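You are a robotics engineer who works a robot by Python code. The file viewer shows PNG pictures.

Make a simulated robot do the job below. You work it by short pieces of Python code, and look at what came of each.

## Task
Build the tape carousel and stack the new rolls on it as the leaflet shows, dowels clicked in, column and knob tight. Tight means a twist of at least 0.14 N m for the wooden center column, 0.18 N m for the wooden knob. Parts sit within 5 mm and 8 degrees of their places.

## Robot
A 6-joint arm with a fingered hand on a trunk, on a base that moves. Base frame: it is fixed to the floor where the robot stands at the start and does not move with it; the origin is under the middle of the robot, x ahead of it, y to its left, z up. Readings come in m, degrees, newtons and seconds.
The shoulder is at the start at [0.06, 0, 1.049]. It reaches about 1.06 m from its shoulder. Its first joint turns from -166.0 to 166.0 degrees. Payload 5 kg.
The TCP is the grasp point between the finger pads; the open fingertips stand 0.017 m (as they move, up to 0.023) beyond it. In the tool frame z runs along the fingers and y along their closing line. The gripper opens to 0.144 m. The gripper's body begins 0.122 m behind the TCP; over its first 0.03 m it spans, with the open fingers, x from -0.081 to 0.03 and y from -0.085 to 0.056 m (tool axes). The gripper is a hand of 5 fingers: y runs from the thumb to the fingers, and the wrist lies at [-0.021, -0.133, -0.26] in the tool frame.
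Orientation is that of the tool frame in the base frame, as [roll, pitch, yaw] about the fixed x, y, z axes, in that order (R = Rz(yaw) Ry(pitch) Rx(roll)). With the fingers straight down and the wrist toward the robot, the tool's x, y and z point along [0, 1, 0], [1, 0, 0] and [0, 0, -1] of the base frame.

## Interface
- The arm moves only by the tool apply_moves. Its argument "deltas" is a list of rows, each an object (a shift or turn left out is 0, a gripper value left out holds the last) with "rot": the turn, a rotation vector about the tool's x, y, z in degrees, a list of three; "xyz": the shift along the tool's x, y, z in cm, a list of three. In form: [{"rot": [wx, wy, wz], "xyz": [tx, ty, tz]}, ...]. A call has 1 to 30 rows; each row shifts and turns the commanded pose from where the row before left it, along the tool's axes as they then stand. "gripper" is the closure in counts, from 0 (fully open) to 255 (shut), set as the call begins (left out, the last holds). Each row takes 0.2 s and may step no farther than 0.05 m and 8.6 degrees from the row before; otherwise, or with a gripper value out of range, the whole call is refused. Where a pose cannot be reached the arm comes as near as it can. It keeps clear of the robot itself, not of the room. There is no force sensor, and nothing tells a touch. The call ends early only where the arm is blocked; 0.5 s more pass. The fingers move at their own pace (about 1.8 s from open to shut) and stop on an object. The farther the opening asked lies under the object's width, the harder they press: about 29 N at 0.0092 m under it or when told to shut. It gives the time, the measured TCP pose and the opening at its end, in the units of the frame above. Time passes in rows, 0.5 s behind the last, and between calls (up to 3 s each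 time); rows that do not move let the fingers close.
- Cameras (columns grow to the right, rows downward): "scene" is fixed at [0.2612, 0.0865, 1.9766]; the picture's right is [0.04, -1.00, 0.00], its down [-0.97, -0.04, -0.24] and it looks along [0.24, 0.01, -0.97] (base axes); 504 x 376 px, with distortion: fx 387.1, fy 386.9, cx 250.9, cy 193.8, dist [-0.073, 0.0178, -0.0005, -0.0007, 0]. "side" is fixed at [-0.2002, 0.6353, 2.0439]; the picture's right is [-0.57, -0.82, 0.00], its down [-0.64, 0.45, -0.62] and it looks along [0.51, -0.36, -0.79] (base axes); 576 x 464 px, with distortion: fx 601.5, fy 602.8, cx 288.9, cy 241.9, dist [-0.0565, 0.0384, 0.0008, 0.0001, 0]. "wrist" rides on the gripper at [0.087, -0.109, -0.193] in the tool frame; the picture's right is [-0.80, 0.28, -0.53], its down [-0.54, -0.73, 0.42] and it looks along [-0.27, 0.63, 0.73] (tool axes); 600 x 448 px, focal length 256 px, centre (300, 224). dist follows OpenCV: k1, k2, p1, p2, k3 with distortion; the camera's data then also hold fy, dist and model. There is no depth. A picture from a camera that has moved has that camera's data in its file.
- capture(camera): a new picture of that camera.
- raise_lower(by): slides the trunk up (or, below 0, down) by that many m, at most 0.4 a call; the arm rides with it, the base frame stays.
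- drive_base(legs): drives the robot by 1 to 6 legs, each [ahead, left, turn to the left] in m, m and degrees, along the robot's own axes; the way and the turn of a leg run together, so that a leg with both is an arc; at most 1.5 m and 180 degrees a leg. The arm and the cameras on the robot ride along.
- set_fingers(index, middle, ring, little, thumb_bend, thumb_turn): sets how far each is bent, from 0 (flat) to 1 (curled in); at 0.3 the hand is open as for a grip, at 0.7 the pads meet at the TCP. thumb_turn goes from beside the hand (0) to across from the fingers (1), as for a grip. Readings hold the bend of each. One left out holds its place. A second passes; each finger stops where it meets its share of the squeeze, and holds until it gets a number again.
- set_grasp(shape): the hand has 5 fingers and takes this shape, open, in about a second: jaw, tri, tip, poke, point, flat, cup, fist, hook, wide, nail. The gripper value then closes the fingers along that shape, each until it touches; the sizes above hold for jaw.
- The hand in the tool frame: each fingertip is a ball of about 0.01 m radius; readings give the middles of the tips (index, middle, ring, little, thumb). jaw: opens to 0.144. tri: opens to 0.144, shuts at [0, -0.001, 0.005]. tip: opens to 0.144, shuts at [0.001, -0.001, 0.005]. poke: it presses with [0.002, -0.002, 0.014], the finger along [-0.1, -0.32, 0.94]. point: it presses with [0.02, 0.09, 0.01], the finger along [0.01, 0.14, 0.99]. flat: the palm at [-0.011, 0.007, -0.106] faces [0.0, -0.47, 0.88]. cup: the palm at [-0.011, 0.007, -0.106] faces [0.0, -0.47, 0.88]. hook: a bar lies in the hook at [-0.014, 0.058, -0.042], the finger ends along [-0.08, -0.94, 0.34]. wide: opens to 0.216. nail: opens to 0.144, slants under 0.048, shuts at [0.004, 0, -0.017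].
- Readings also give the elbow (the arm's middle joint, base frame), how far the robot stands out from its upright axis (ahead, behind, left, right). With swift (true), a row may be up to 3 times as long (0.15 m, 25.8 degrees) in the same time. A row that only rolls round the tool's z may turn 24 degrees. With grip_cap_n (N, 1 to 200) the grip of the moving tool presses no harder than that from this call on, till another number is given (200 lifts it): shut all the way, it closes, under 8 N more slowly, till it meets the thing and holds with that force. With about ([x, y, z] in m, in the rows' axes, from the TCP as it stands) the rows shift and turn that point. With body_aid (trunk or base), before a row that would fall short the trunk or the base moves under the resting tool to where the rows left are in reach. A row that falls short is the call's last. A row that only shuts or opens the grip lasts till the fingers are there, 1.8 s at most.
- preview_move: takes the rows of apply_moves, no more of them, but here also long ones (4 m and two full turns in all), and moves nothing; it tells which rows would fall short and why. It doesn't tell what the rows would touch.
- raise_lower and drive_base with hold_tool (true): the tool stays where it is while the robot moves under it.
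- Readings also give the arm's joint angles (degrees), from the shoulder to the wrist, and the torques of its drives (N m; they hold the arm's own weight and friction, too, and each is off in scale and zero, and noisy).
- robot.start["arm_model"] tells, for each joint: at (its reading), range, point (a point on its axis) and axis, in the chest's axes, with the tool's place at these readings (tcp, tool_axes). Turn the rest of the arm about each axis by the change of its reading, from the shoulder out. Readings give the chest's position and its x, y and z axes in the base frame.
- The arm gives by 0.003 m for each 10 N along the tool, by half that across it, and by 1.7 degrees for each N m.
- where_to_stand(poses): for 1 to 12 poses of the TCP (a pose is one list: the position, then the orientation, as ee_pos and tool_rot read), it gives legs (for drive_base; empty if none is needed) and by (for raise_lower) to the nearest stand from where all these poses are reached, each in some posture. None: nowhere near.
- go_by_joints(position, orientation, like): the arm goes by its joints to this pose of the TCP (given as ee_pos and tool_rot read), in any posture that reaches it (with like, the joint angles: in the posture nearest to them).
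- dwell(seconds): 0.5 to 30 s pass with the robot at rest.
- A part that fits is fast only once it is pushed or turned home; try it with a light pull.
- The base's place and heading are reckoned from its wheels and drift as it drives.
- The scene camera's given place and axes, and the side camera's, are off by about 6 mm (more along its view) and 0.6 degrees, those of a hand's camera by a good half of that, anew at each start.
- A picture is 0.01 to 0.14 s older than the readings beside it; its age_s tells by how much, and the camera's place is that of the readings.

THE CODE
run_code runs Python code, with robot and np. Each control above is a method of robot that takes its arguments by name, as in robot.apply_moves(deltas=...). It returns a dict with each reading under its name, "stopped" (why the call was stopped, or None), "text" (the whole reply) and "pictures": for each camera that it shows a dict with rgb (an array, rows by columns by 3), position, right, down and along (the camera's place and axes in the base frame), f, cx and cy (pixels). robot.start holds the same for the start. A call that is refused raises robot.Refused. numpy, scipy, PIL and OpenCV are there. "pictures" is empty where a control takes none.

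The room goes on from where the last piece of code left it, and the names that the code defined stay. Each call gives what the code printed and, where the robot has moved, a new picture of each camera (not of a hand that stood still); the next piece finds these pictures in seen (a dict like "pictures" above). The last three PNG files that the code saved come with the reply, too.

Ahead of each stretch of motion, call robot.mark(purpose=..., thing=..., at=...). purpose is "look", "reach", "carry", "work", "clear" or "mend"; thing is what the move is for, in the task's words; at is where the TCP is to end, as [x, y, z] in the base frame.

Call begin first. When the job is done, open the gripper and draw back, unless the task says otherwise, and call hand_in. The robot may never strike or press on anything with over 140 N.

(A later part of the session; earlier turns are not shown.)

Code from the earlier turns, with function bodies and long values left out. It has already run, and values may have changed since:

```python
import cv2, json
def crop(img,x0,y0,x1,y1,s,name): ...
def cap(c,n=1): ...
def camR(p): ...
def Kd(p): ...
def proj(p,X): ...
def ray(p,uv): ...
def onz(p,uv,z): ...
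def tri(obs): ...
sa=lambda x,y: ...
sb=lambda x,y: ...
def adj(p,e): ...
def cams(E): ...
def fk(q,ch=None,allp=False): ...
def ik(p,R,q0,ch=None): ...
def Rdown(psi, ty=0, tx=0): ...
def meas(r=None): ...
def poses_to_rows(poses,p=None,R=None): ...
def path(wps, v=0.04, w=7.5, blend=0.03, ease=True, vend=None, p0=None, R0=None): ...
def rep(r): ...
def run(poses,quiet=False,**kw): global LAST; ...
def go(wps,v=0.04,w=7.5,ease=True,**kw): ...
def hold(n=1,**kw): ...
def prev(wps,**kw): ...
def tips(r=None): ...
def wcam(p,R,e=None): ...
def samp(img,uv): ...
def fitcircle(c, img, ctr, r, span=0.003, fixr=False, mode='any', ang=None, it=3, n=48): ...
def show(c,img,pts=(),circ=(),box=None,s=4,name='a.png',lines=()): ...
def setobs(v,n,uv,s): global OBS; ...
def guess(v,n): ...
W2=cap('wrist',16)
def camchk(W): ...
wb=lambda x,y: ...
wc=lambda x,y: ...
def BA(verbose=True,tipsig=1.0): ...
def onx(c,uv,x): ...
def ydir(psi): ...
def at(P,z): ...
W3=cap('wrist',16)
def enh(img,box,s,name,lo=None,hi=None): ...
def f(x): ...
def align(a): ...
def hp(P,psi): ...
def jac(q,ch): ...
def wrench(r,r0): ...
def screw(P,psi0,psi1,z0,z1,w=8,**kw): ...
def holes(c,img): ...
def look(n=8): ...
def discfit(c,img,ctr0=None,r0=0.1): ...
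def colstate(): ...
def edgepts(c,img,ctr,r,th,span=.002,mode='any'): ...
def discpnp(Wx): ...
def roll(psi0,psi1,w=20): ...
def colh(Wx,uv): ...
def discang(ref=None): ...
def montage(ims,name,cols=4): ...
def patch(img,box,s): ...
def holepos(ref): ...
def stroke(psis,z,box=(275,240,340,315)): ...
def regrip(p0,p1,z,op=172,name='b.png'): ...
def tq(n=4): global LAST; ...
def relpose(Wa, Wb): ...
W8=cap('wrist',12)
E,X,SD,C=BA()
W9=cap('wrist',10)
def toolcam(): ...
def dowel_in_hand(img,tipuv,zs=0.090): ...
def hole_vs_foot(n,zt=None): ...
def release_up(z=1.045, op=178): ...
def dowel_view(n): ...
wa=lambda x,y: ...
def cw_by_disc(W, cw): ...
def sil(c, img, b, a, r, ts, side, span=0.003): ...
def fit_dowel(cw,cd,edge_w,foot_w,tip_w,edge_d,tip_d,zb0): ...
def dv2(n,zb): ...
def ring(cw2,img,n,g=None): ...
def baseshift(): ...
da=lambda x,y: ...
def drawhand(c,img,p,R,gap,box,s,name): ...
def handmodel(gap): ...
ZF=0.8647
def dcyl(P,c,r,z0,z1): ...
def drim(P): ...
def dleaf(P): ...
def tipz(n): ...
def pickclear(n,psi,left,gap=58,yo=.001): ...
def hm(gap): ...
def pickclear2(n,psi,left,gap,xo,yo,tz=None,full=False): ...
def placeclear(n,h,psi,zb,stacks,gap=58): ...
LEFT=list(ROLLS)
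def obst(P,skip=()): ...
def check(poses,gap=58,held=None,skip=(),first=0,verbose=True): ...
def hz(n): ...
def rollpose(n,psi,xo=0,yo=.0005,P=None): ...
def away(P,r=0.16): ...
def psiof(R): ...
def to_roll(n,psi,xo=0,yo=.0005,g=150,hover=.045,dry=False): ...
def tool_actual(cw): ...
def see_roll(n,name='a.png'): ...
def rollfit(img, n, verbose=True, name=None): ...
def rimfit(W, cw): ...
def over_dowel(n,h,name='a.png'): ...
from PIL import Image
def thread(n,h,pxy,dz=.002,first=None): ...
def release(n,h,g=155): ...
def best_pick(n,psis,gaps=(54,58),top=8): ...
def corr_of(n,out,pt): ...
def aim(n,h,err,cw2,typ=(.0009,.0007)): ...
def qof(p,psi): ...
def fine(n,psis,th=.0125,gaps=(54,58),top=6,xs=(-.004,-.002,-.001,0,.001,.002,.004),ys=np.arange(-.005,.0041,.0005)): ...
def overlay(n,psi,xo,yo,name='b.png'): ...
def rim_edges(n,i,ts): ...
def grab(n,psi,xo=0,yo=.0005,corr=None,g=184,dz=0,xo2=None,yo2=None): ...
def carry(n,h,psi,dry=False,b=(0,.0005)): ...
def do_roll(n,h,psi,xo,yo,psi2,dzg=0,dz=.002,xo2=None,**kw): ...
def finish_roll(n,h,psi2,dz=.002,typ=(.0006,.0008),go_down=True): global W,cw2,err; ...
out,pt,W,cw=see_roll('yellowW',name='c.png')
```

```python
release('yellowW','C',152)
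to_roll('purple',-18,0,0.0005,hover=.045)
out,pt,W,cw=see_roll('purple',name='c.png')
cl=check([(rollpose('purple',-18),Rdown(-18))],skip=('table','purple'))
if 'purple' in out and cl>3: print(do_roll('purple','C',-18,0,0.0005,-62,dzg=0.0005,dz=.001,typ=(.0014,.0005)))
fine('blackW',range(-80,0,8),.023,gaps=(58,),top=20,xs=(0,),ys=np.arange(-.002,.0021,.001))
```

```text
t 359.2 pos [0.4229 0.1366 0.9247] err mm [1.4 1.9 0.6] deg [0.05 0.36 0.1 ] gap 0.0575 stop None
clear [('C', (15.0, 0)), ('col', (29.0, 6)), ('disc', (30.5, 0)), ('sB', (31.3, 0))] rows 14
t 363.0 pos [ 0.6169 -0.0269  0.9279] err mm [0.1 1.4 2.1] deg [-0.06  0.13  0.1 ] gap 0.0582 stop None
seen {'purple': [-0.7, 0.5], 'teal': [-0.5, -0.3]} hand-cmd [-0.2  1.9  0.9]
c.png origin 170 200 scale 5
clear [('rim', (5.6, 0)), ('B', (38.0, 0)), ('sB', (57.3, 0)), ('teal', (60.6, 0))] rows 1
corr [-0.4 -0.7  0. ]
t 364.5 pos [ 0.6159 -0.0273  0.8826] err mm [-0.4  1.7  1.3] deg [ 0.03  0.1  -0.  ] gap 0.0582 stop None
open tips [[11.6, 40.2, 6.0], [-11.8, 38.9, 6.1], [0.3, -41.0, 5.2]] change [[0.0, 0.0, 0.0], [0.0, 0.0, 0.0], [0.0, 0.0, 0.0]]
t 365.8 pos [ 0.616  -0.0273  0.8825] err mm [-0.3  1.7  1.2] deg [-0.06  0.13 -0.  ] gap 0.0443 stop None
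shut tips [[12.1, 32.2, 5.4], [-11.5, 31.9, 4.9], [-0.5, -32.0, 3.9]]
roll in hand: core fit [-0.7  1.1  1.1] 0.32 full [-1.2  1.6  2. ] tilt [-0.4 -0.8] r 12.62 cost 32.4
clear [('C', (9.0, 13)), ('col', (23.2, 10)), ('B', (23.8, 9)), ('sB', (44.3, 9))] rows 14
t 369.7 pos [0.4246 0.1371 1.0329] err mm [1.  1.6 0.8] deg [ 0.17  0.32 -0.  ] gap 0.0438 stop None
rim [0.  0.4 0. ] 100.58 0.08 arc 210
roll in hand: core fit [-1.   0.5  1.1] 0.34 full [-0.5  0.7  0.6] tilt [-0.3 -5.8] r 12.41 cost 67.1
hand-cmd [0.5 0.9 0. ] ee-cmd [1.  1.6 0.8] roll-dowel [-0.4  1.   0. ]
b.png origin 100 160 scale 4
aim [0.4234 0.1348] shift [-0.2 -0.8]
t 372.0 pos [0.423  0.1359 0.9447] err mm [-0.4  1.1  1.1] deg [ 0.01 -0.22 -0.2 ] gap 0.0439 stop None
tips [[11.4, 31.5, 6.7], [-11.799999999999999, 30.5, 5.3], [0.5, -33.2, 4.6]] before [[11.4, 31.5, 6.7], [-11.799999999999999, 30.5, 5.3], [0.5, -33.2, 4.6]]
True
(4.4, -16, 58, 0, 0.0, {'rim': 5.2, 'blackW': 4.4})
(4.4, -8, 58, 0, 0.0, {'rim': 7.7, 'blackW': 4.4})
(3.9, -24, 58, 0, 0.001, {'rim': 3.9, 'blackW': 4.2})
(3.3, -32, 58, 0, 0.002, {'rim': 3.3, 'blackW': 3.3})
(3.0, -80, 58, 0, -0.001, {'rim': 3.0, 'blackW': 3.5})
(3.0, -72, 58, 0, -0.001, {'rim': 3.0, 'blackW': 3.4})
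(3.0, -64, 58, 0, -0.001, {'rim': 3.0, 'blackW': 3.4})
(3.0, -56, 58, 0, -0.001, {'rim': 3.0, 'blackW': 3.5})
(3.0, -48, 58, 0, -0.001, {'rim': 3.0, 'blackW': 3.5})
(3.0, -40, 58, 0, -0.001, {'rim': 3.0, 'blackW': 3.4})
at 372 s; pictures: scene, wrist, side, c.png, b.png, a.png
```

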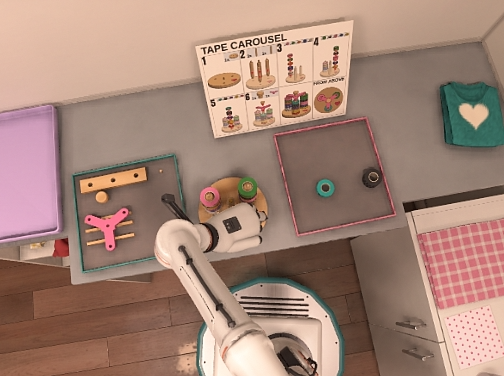

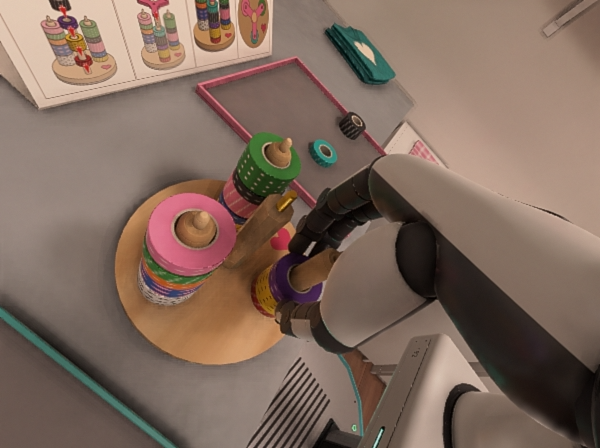

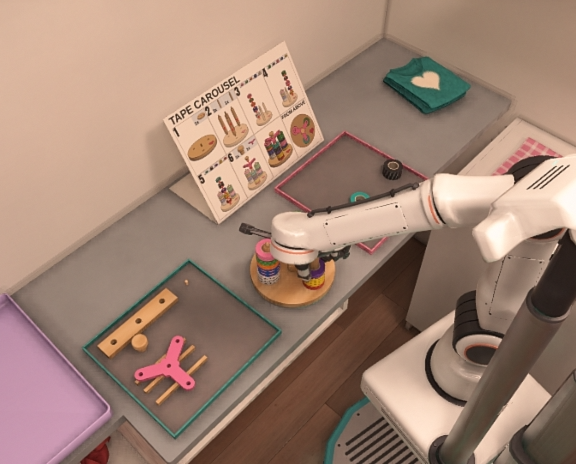

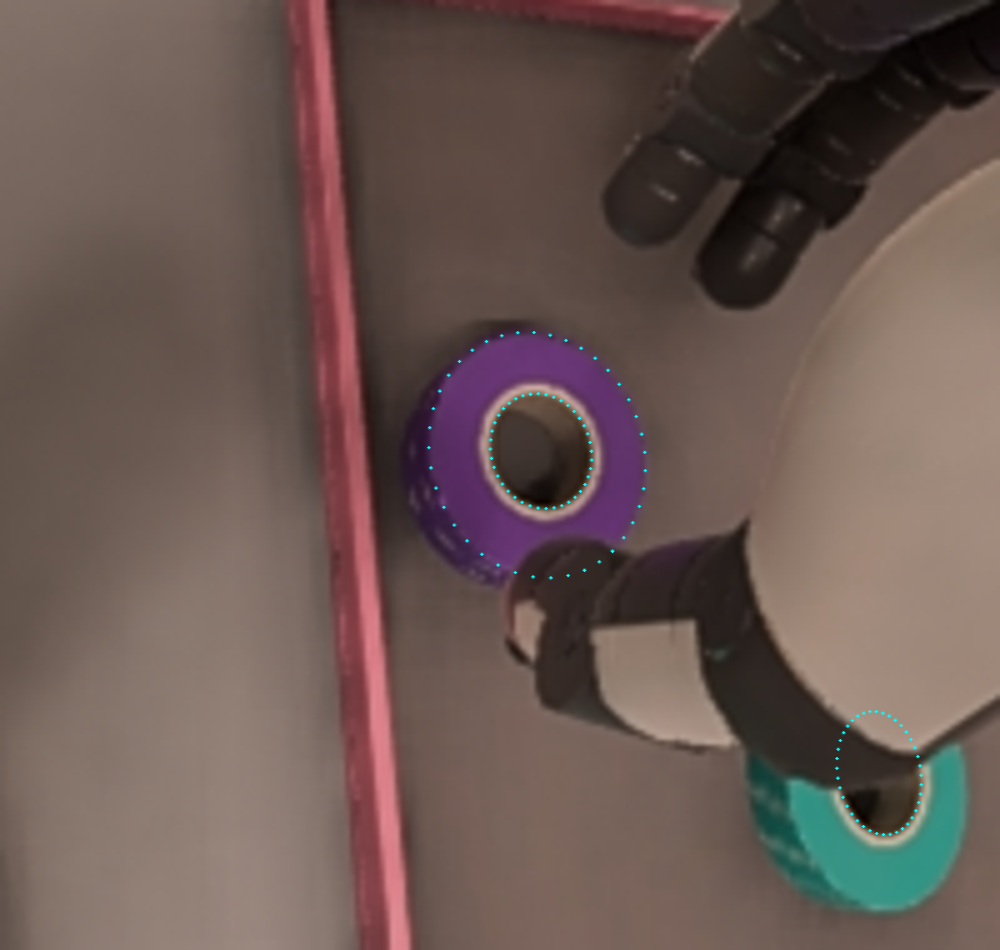

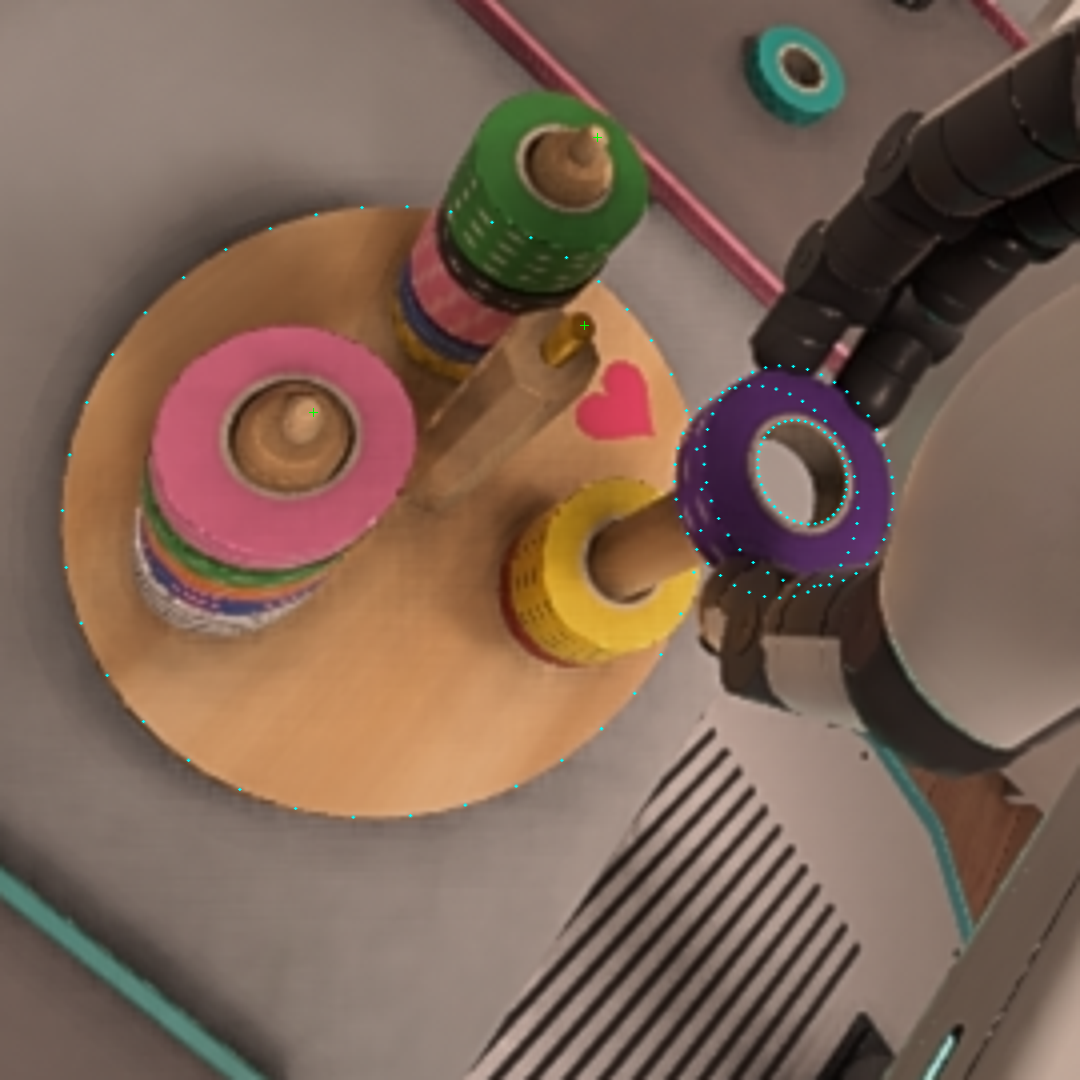

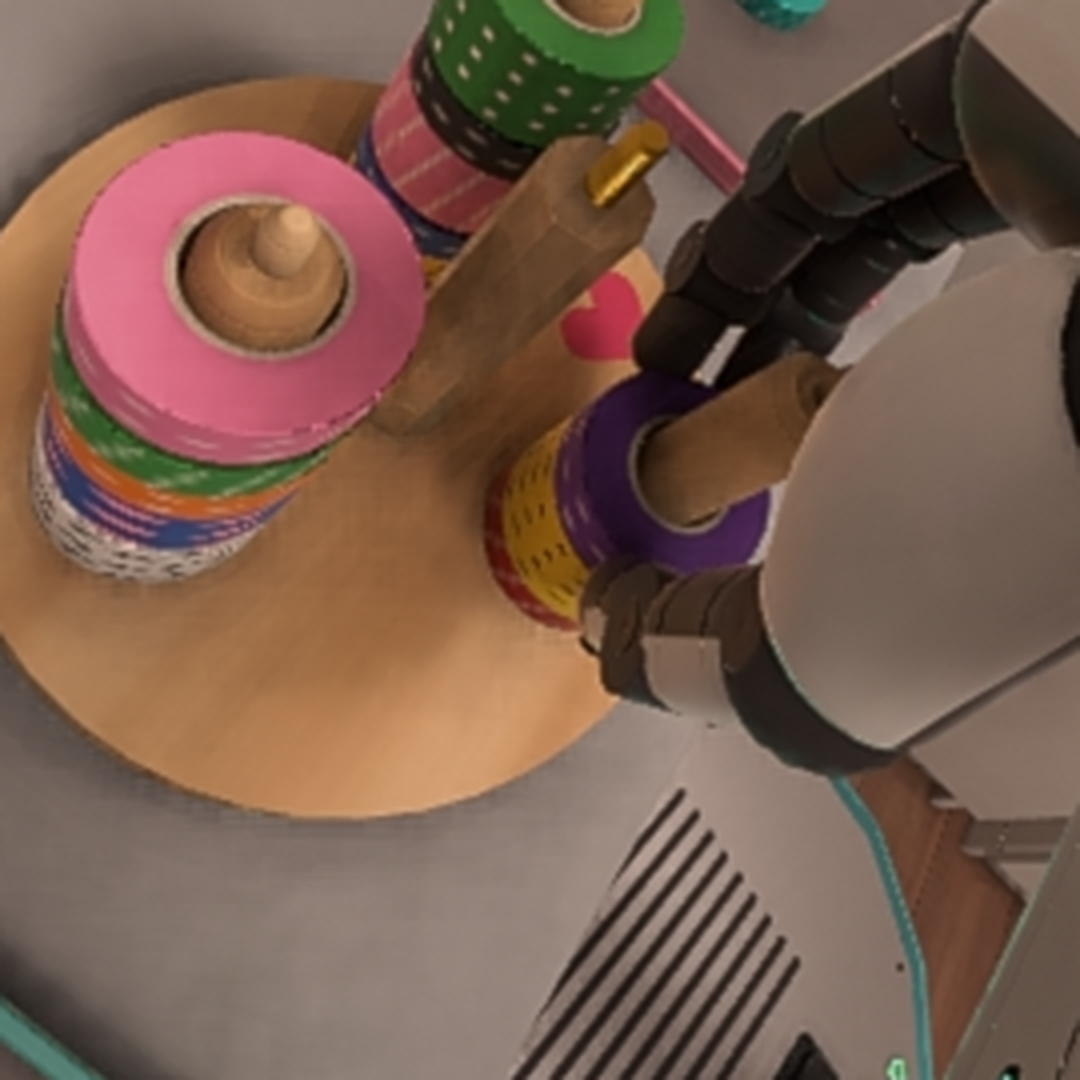

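```python
release('purple','C',152)
to_roll('blackW',-60,0,0.0,hover=.045)
out,pt,W,cw=see_roll('blackW',name='c.png')
if 'blackW' in out: print(do_roll('blackW','C',-60,0,0.0,-62,dzg=0.0008,dz=.001,typ=(.001,.0007)))
```

```text
t 373.5 pos [0.423  0.1359 0.945 ] err mm [-0.4  1.1  1.4] deg [ 0.09 -0.18 -0.2 ] gap 0.0574 stop None
clear [('C', (14.5, 4)), ('sB', (27.8, 0)), ('blackW', (29.6, 15)), ('col', (32.1, 0))] rows 16
t 377.2 pos [ 0.596  -0.2591  0.9369] err mm [ 0.9 -2.1  0.6] deg [ 0.21  0.24 -0.3 ] gap 0.0588 stop None
seen {'teal': [-0.7, 1.7], 'blackW': [-1.0, 1.5]} hand-cmd [0.  0.4 0.6]
c.png origin 170 200 scale 5
corr [-0.5  0.1  0. ]
t 378.7 pos [ 0.5941 -0.258   0.8926] err mm [-0.5 -1.1  0.5] deg [-0.05  0.09 -0.3 ] gap 0.0588 stop None
open tips [[12.8, 39.0, 5.9], [-11.4, 40.2, 6.0], [-0.2, -40.8, 4.6]] change [[0.0, 0.0, 0.0], [0.0, 0.0, 0.0], [0.0, 0.0, 0.0]]
t 380.7 pos [ 0.5941 -0.2563  0.8927] err mm [-0.5  0.6  0.6] deg [-0.01  0.22 -0.3 ] gap 0.0411 stop None
shut tips [[12.7, 30.8, 5.7], [-11.6, 29.5, 5.4], [0.1, -33.4, 4.1]]
roll in hand: core fit [ 0.5 -0.3 -3.4] 0.28 full [ 0.8 -0.2 -3.5] tilt [ 1.  -0.6] r 12.62 cost 35.9
clear [('C', (8.2, 16)), ('col', (30.6, 16)), ('B', (43.8, 12)), ('sB', (47.2, 12))] rows 17
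t 385.4 pos [0.4236 0.1371 1.0435] err mm [0.4 3.3 0.9] deg [-0.14  0.04 -0.1 ] gap 0.0421 stop None
rim [-1.   1.3  0. ] 100.39 0.08 arc 210
roll in hand: core fit [ 0.7 -0.  -3.4] 0.33 full [ 0.5  0.6 -2.3] tilt [ 1.  -1.1] r 12.7 cost 48.4
hand-cmd [1.8 1.8 1.3] ee-cmd [0.4 3.3 0.9] roll-dowel [1.9 0.4 0. ]
b.png origin 100 160 scale 4
aim [0.4218 0.134 ] shift [-1.4  0.2]
t 387.6 pos [0.4219 0.1342 0.97  ] err mm [0.1 0.2 0.9] deg [-0.14  0.04 -0.1 ] gap 0.0427 stop None
tips [[11.9, 30.200000000000003, 5.8999999999999995], [-11.6, 29.5, 5.4], [0.1, -33.4, 4.1000000000000005]] before [[11.9, 30.8, 4.7], [-11.6, 29.5, 5.4], [0.1, -33.4, 4.1000000000000005]]
True
at 388 s; pictures: scene, wrist, side, c.png, b.png, a.png
```

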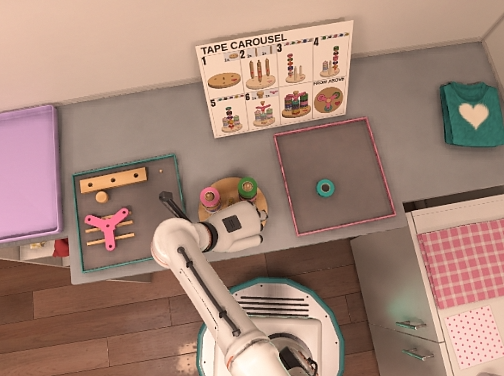

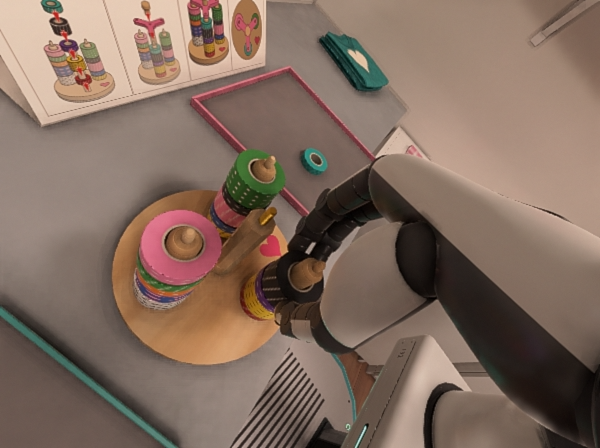

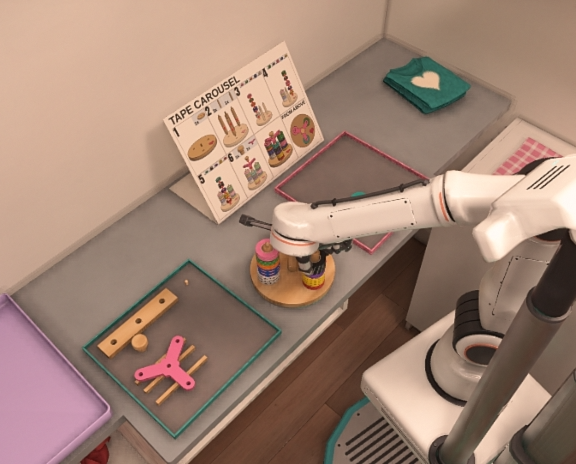

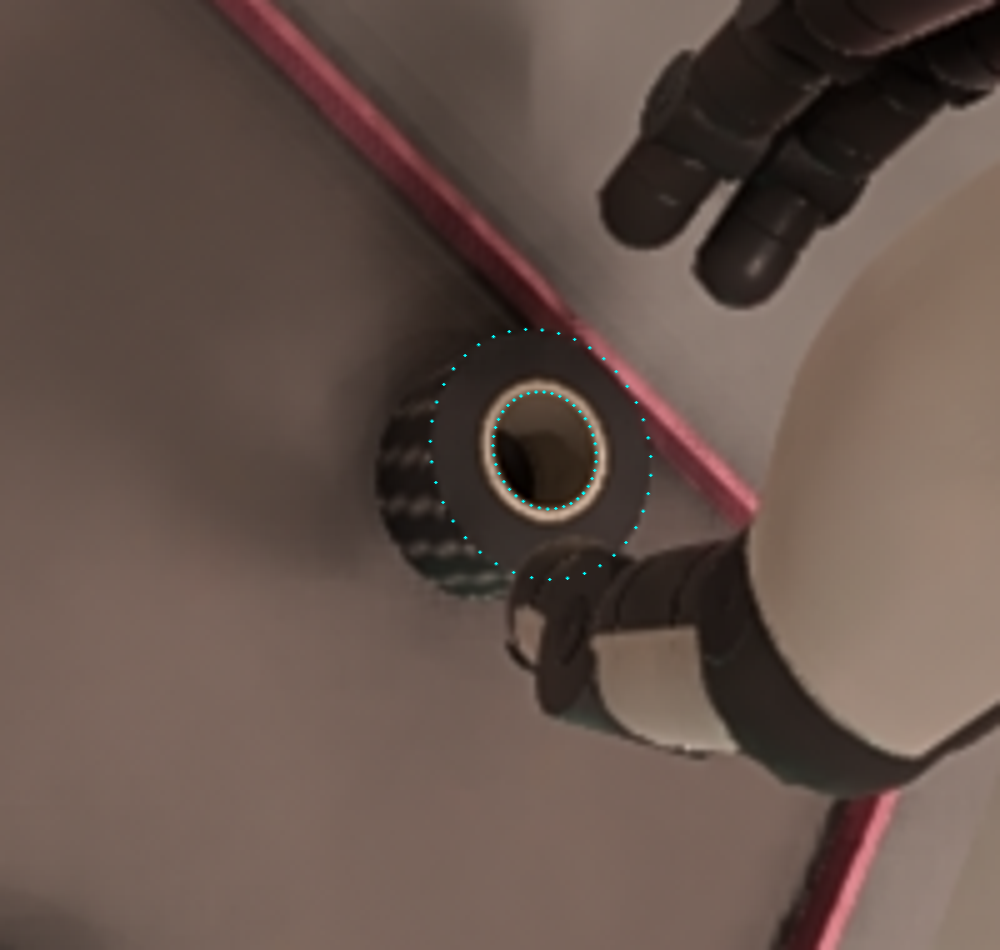

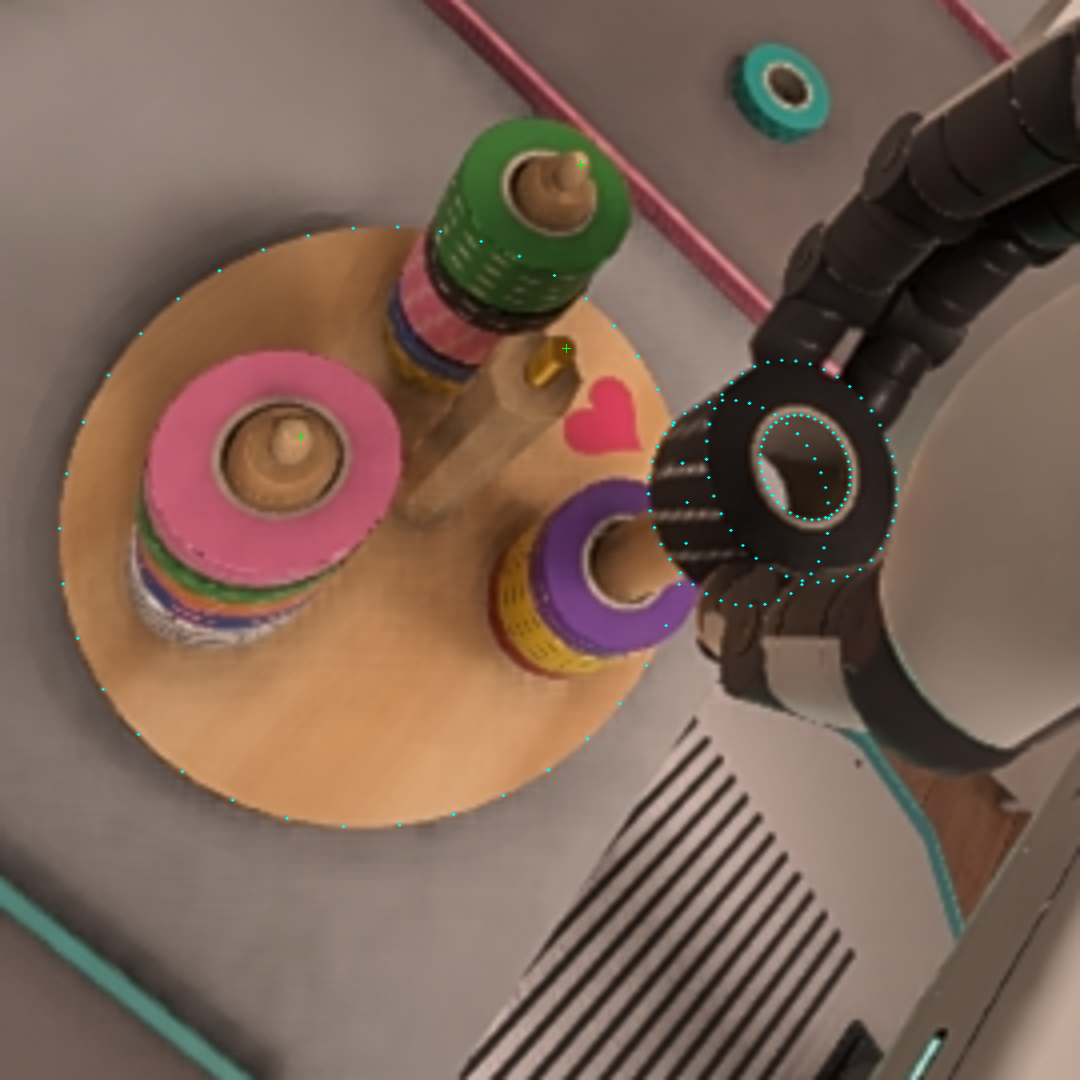

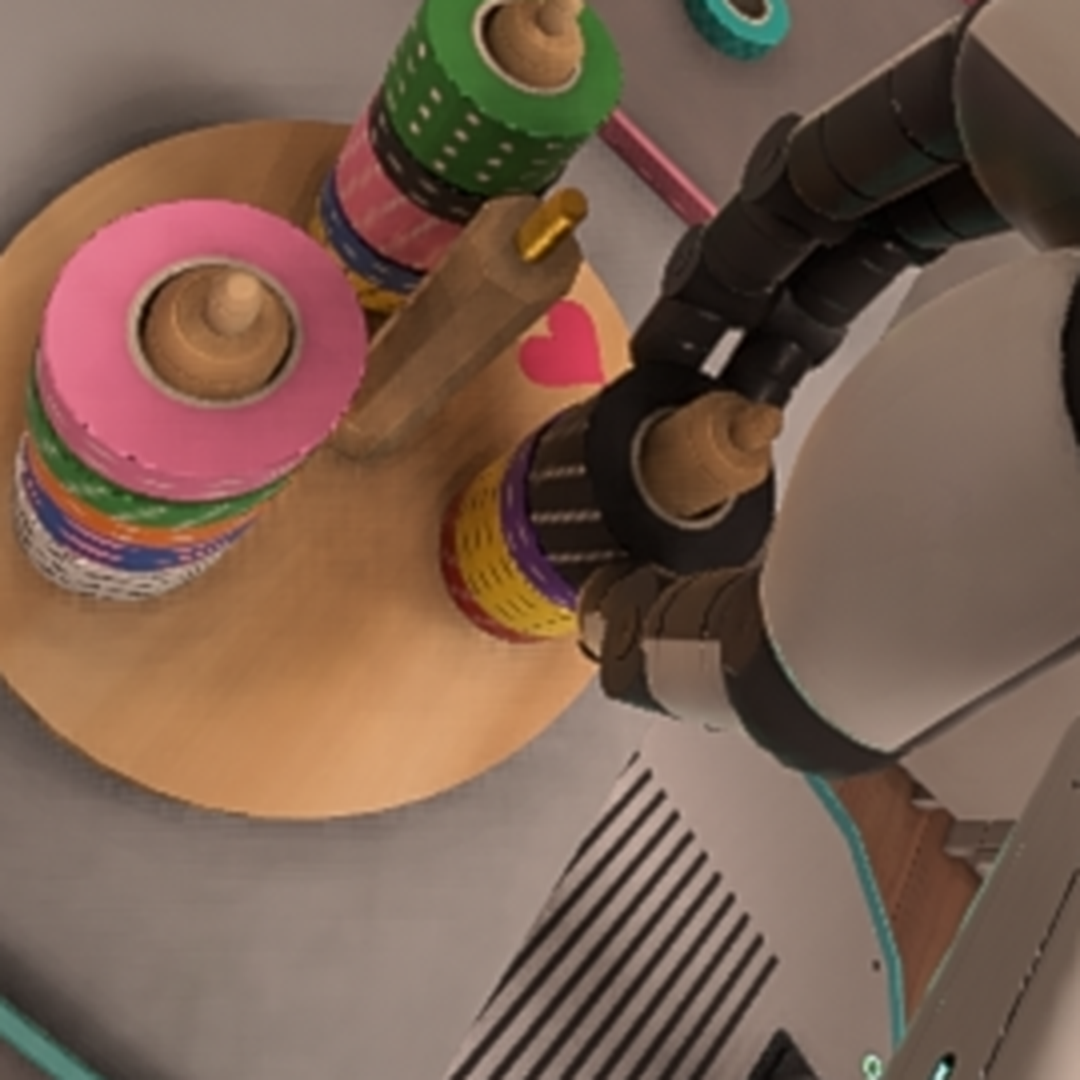

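```python
release('blackW','C',152)
to_roll('teal',-62,0,0.0005,hover=.045)
out,pt,W,cw=see_roll('teal',name='c.png')
if 'teal' in out: print(do_roll('teal','C',-62,0,0.0005,-62,dzg=0.0005,dz=.001,typ=(.001,.0007)))
```

```text
t 389.1 pos [0.4219 0.1342 0.9703] err mm [0.1 0.2 1.2] deg [-0.14  0.04 -0.1 ] gap 0.0576 stop None
clear [('C', (15.5, 3)), ('sB', (31.0, 0)), ('col', (33.6, 0)), ('teal', (33.7, 12))] rows 13
t 392.2 pos [ 0.5618 -0.1163  0.9278] err mm [1.2 0.1 2. ] deg [-0.05  0.09 -0.1 ] gap 0.0588 stop None
seen {'teal': [0.4, 0.3]} hand-cmd [1.8 0.3 1.7]
c.png origin 170 200 scale 5
corr [-0.8  0.1  0. ]
t 393.9 pos [ 0.5607 -0.1149  0.8826] err mm [0.9 1.4 1.3] deg [-0.09 -0.05 -0.1 ] gap 0.0588 stop None
open tips [[11.2, 39.9, 5.9], [-11.6, 40.0, 5.7], [-0.1, -40.5, 4.3]] change [[0.0, 0.0, 0.0], [0.0, 0.0, 0.0], [0.0, 0.0, 0.0]]
t 395.2 pos [ 0.5606 -0.1149  0.8826] err mm [0.8 1.4 1.3] deg [-0.09 -0.05 -0.1 ] gap 0.0433 stop None
shut tips [[13.1, 28.2, 4.7], [-11.5, 30.4, 5.4], [0.6, -33.1, 3.9]]
roll in hand: core fit [-0.9  0.   1.1] 0.27 full [-0.6 -0.1  0.8] tilt [ 0.3 -1.4] r 12.51 cost 41.0
clear [('C', (8.9, 13)), ('col', (29.6, 11)), ('B', (42.3, 9)), ('sC', (44.5, 13))] rows 14
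t 398.5 pos [0.4248 0.1362 1.0331] err mm [0.5 1.5 1. ] deg [-0.18 -0.09 -0.1 ] gap 0.0421 stop None
rim [-0.8  0.3  0. ] 100.5 0.08 arc 210
roll in hand: core fit [-0.7 -1.2  1.1] 0.33 full [-0.7 -1.1  1.3] tilt [ 1.6 -2.4] r 12.57 cost 78.8
hand-cmd [ 0.5  1.5 -0.1] ee-cmd [0.5 1.5 1. ] roll-dowel [-0.1  2.   0. ]
b.png origin 100 160 scale 4
aim [0.4242 0.1332] shift [-0.1 -1.5]
t 400.5 pos [0.4245 0.1341 0.9904] err mm [0.3 0.9 1.8] deg [-0.09 -0.05 -0.1 ] gap 0.0413 stop None
tips [[11.6, 28.8, 6.0], [-11.799999999999999, 30.8, 5.4], [0.1, -33.9, 3.9]] before [[11.6, 28.8, 6.0], [-11.799999999999999, 30.8, 5.4], [1.4, -35.3, 4.2]]
True
at 401 s; pictures: scene, wrist, side, c.png, b.png, a.png
```

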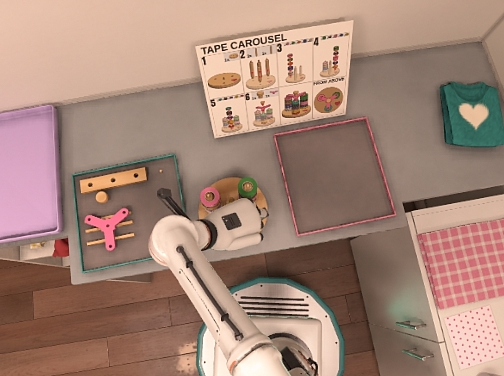

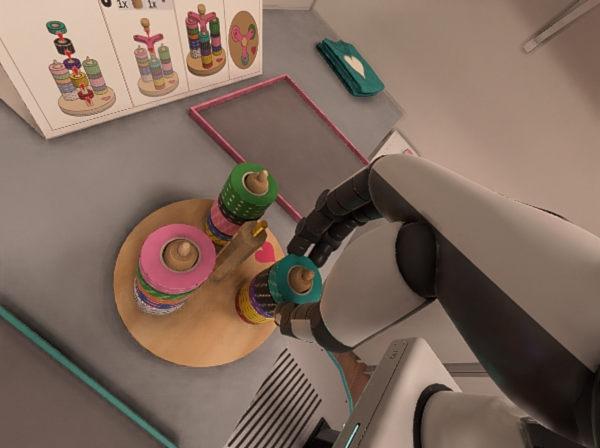

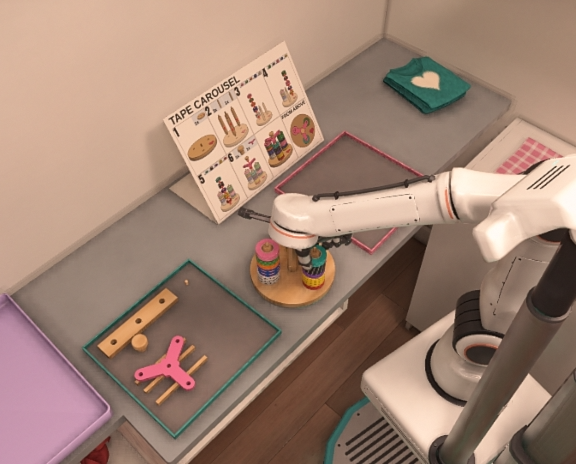

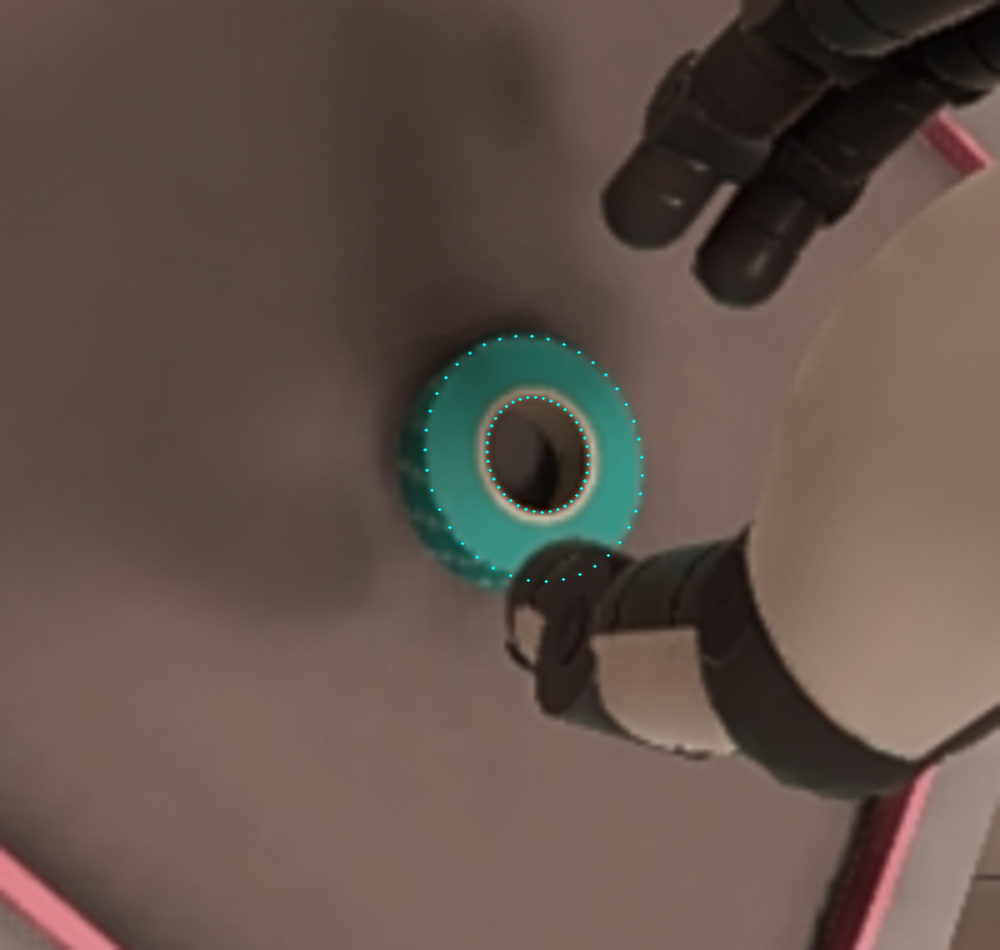

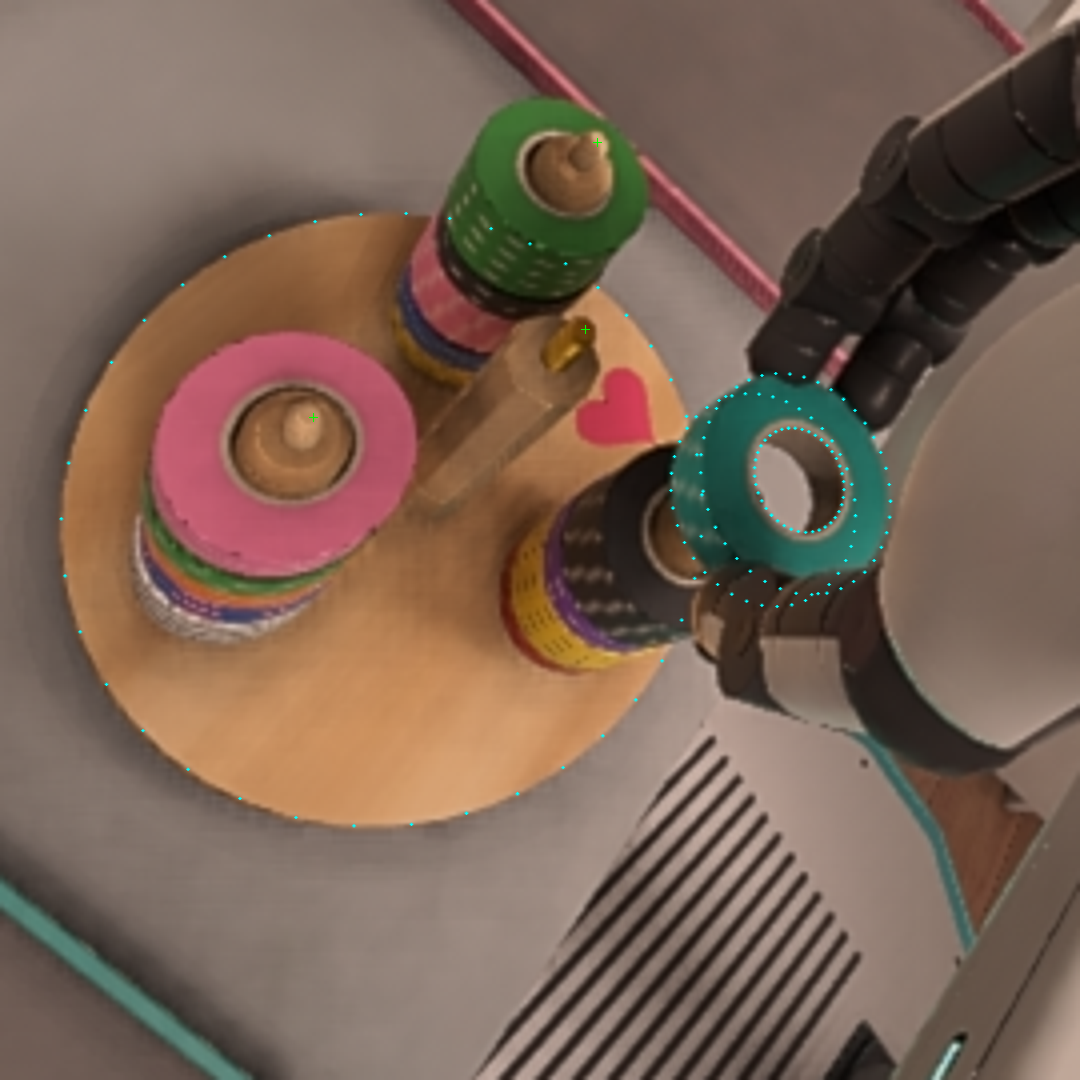

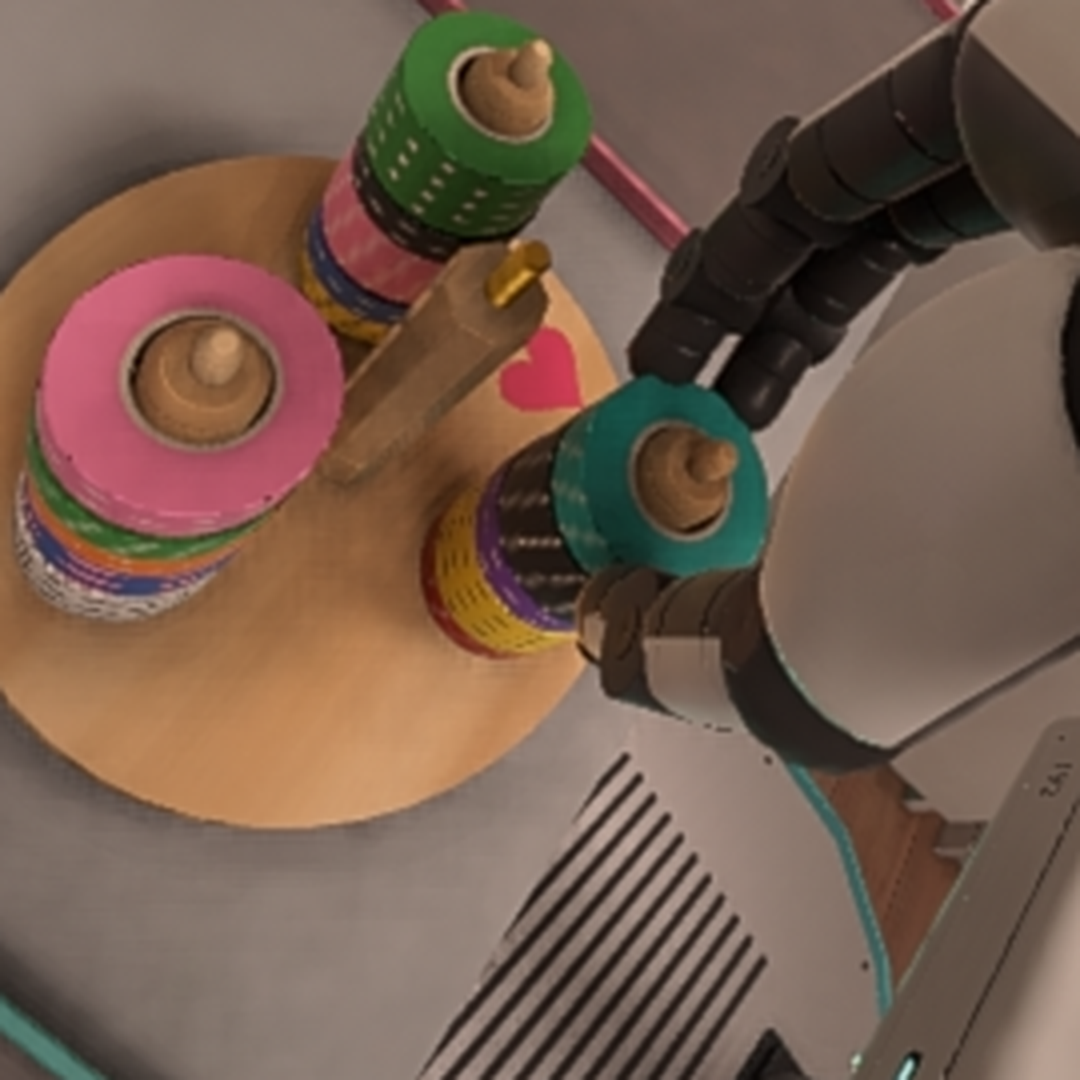

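```python
c=[]
for k,v in list(globals().items()):
    if isinstance(v,dict) and 'rgb' in v and v['rgb'].shape[1]==600:
        u=proj(adj(v,E[2]),X['s0']); c.append((k,np.round(u),np.round(np.linalg.norm(v['position']-X['s0']),3),np.round(v['position'],3)))
    if isinstance(v,(list,dict)) and not k.startswith('_'):
        it=v.items() if isinstance(v,dict) else enumerate(v)
        for kk,vv in it:
            if isinstance(vv,dict) and 'rgb' in vv and vv['rgb'].shape[1]==600:
                u=proj(adj(vv,E[2]),X['s0']); c.append(((k,kk),np.round(u),np.round(np.linalg.norm(vv['position']-X['s0']),3),np.round(vv['position'],3)))
for a in c: print(a)
Sd=cap('side',20); Sc=cap('scene',20); cs=adj(Sd,E[1]); cc=adj(Sc,E[0])
def rectify(c,img,ctr,z,half=.1,ppm=5000):
    n=int(2*half*ppm); g=(np.arange(n)+.5)/ppm-half
    P=np.stack([ctr[0]-g[:,None]+0*g[None,:],ctr[1]-g[None,:]+0*g[:,None],np.full((n,n),z)],-1)
    u=proj(c,P.reshape(-1,3)).reshape(n,n,2).astype(np.float32)-.5
    return cv2.remap(img,u[...,0],u[...,1],cv2.INTER_CUBIC)
a=rectify(cs,Sd['rgb'],[.44,.50],.886,.125,3200); b=rectify(cc,Sc['rgb'],[.44,.50],.886,.125,3200)
Image.fromarray(np.hstack([a,b])).save('a.png')
```

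```text
(('seen', 'wrist'), array([-978., 1321.]), np.float64(0.383), array([0.452, 0.273, 1.182]))
('W0', array([-677., -161.]), np.float64(0.866), array([ 0.294, -0.228,  1.314]))
(('VIEWS', 'W0'), array([-677., -161.]), np.float64(0.866), array([ 0.294, -0.228,  1.314]))
(('VIEWS', 'W1'), array([-180.,   75.]), np.float64(0.585), array([0.374, 0.081, 1.276]))
(('VIEWS', 'W2'), array([139., 176.]), np.float64(0.422), array([0.488, 0.285, 1.235]))
(('VIEWS', 'W3'), array([  8., 223.]), np.float64(0.294), array([0.459, 0.377, 1.143]))
(('VIEWS', 'W5'), array([364., 187.]), np.float64(0.586), array([0.461, 0.014, 1.19 ]))
(('VIEWS', 'W8'), array([ 82., 345.]), np.float64(0.356), array([0.44 , 0.471, 1.238]))
(('C', 'W0'), array([-632., -139.]), np.float64(0.866), array([ 0.291, -0.225,  1.318]))
(('C', 'W1'), array([-163.,   82.]), np.float64(0.586), array([0.371, 0.083, 1.28 ]))
(('C', 'W2'), array([145., 178.]), np.float64(0.425), array([0.484, 0.283, 1.238]))
(('C', 'W3'), array([ 22., 226.]), np.float64(0.296), array([0.455, 0.379, 1.147]))
(('C', 'W5'), array([365., 187.]), np.float64(0.591), array([0.46 , 0.011, 1.194]))
(('C', 'W8'), array([ 90., 344.]), np.float64(0.359), array([0.436, 0.473, 1.242]))
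('W1', array([-180.,   75.]), np.float64(0.585), array([0.374, 0.081, 1.276]))
('W2', array([139., 176.]), np.float64(0.422), array([0.488, 0.285, 1.235]))
('W3', array([  8., 223.]), np.float64(0.294), array([0.459, 0.377, 1.143]))
('c3', array([ 20., 224.]), np.float64(0.296), array([0.455, 0.378, 1.146]))
('W4', array([  8., 223.]), np.float64(0.294), array([0.459, 0.377, 1.143]))
('c4', array([ 22., 226.]), np.float64(0.297), array([0.454, 0.378, 1.147]))
('W5', array([364., 187.]), np.float64(0.586), array([0.461, 0.014, 1.19 ]))
('c5', array([366., 187.]), np.float64(0.591), array([0.46 , 0.01 , 1.194]))
('cw', array([ 840., -480.]), np.float64(0.569), array([0.59 , 0.025, 1.123]))
('W6', array([368., 184.]), np.float64(0.58), array([0.467, 0.009, 1.168]))
('W7', array([370., 183.]), np.float64(0.576), array([0.466, 0.011, 1.162]))
('W', array([-978., 1321.]), np.float64(0.383), array([0.452, 0.273, 1.182]))
('Wx', array([442., 305.]), np.float64(0.565), array([0.565, 0.04 , 1.159]))
('Wm60', array([-1004.,  1663.]), np.float64(0.357), array([0.497, 0.299, 1.161]))
('Wrel', array([444., 306.]), np.float64(0.564), array([0.566, 0.041, 1.158]))
('c2', array([ 285., 1019.]), np.float64(0.424), array([0.596, 0.239, 1.158]))
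('Wopen1', array([374., 180.]), np.float64(0.569), array([0.46 , 0.015, 1.158]))
('Wa', array([374., 179.]), np.float64(0.57), array([0.46 , 0.014, 1.158]))
('Wb', array([443., 303.]), np.float64(0.563), array([0.566, 0.042, 1.157]))
('c1', array([446., 305.]), np.float64(0.569), array([0.568, 0.038, 1.161]))
('W8', array([ 82., 345.]), np.float64(0.356), array([0.44 , 0.471, 1.238]))
('c8', array([ 91., 344.]), np.float64(0.359), array([0.436, 0.473, 1.242]))
('W9', array([ 72., 339.]), np.float64(0.28), array([0.44 , 0.47 , 1.162]))
('c9', array([ 83., 337.]), np.float64(0.283), array([0.436, 0.472, 1.165]))
('Wg', array([  72., -205.]), np.float64(0.828), array([ 0.54 , -0.284,  1.074]))
('Wl', array([ 77., 343.]), np.float64(0.314), array([0.44 , 0.472, 1.196]))
('Wp', array([-1409.,  1337.]), np.float64(0.362), array([0.426, 0.277, 1.16 ]))
('cw2', array([-512.,  924.]), np.float64(0.416), array([0.452, 0.278, 1.228]))
('Wh', array([-22.,  21.]), np.float64(0.473), array([0.386, 0.138, 1.17 ]))
at 401 s; pictures: a.png
```

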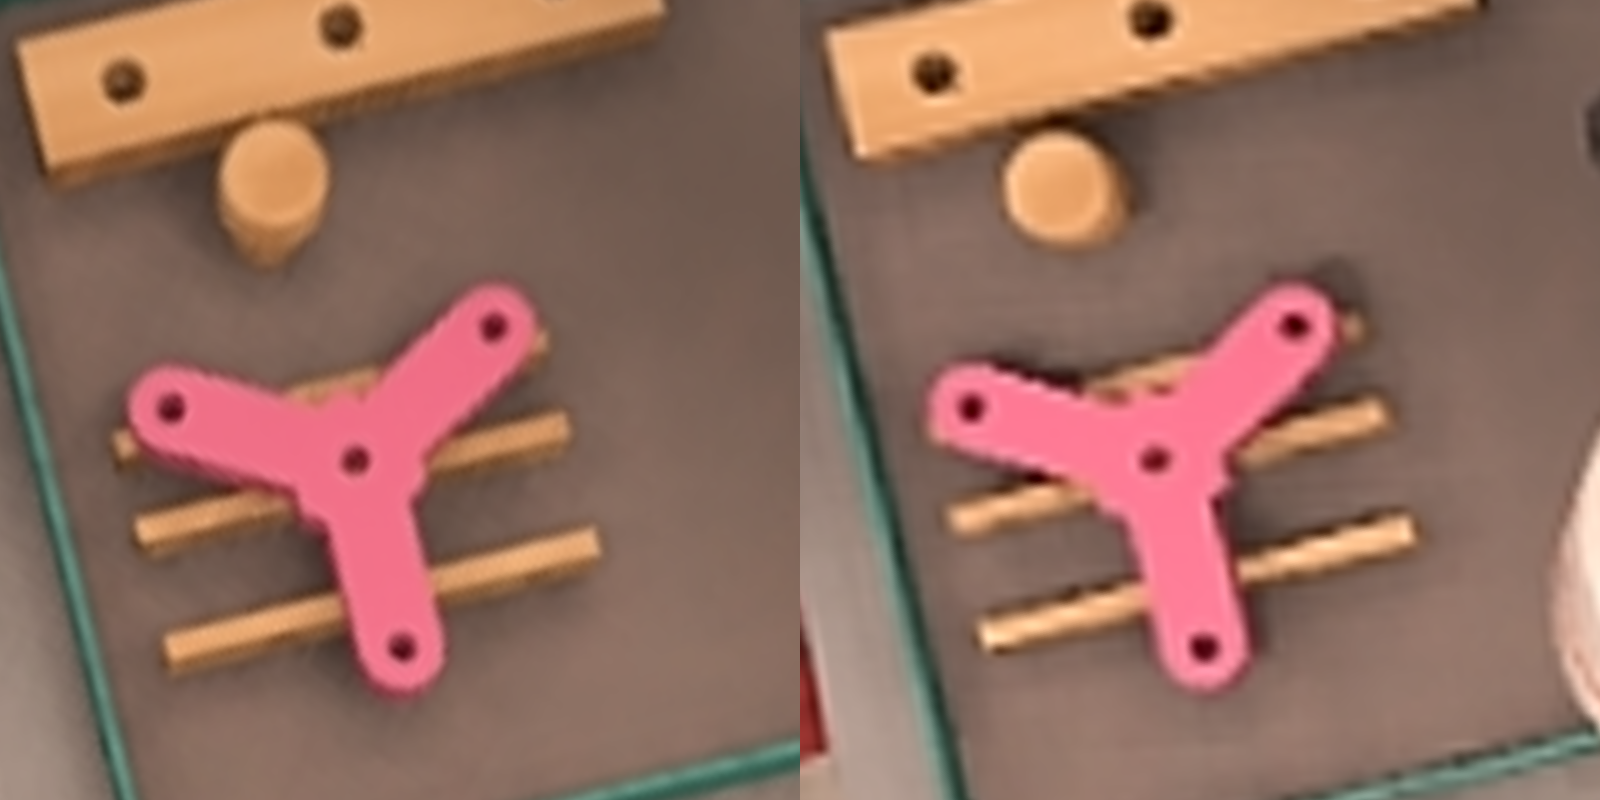

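```python
ims=[]
for V in (W2,W9,W8,W3):
    ims.append(rectify(adj(V,E[2]),V['rgb'],[.44,.50],.886,.125,3200))
Image.fromarray(np.vstack([np.hstack(ims[:2]),np.hstack(ims[2:])])).save('a.png')
u=proj(adj(W2,E[2]),X['s0']); crop(W2['rgb'],70,110,250,240,8,'b.png')
crop(W9['rgb'],0,200,220,448,5,'c.png')
```

```text
at 401 s; pictures: a.png, b.png, c.png
```

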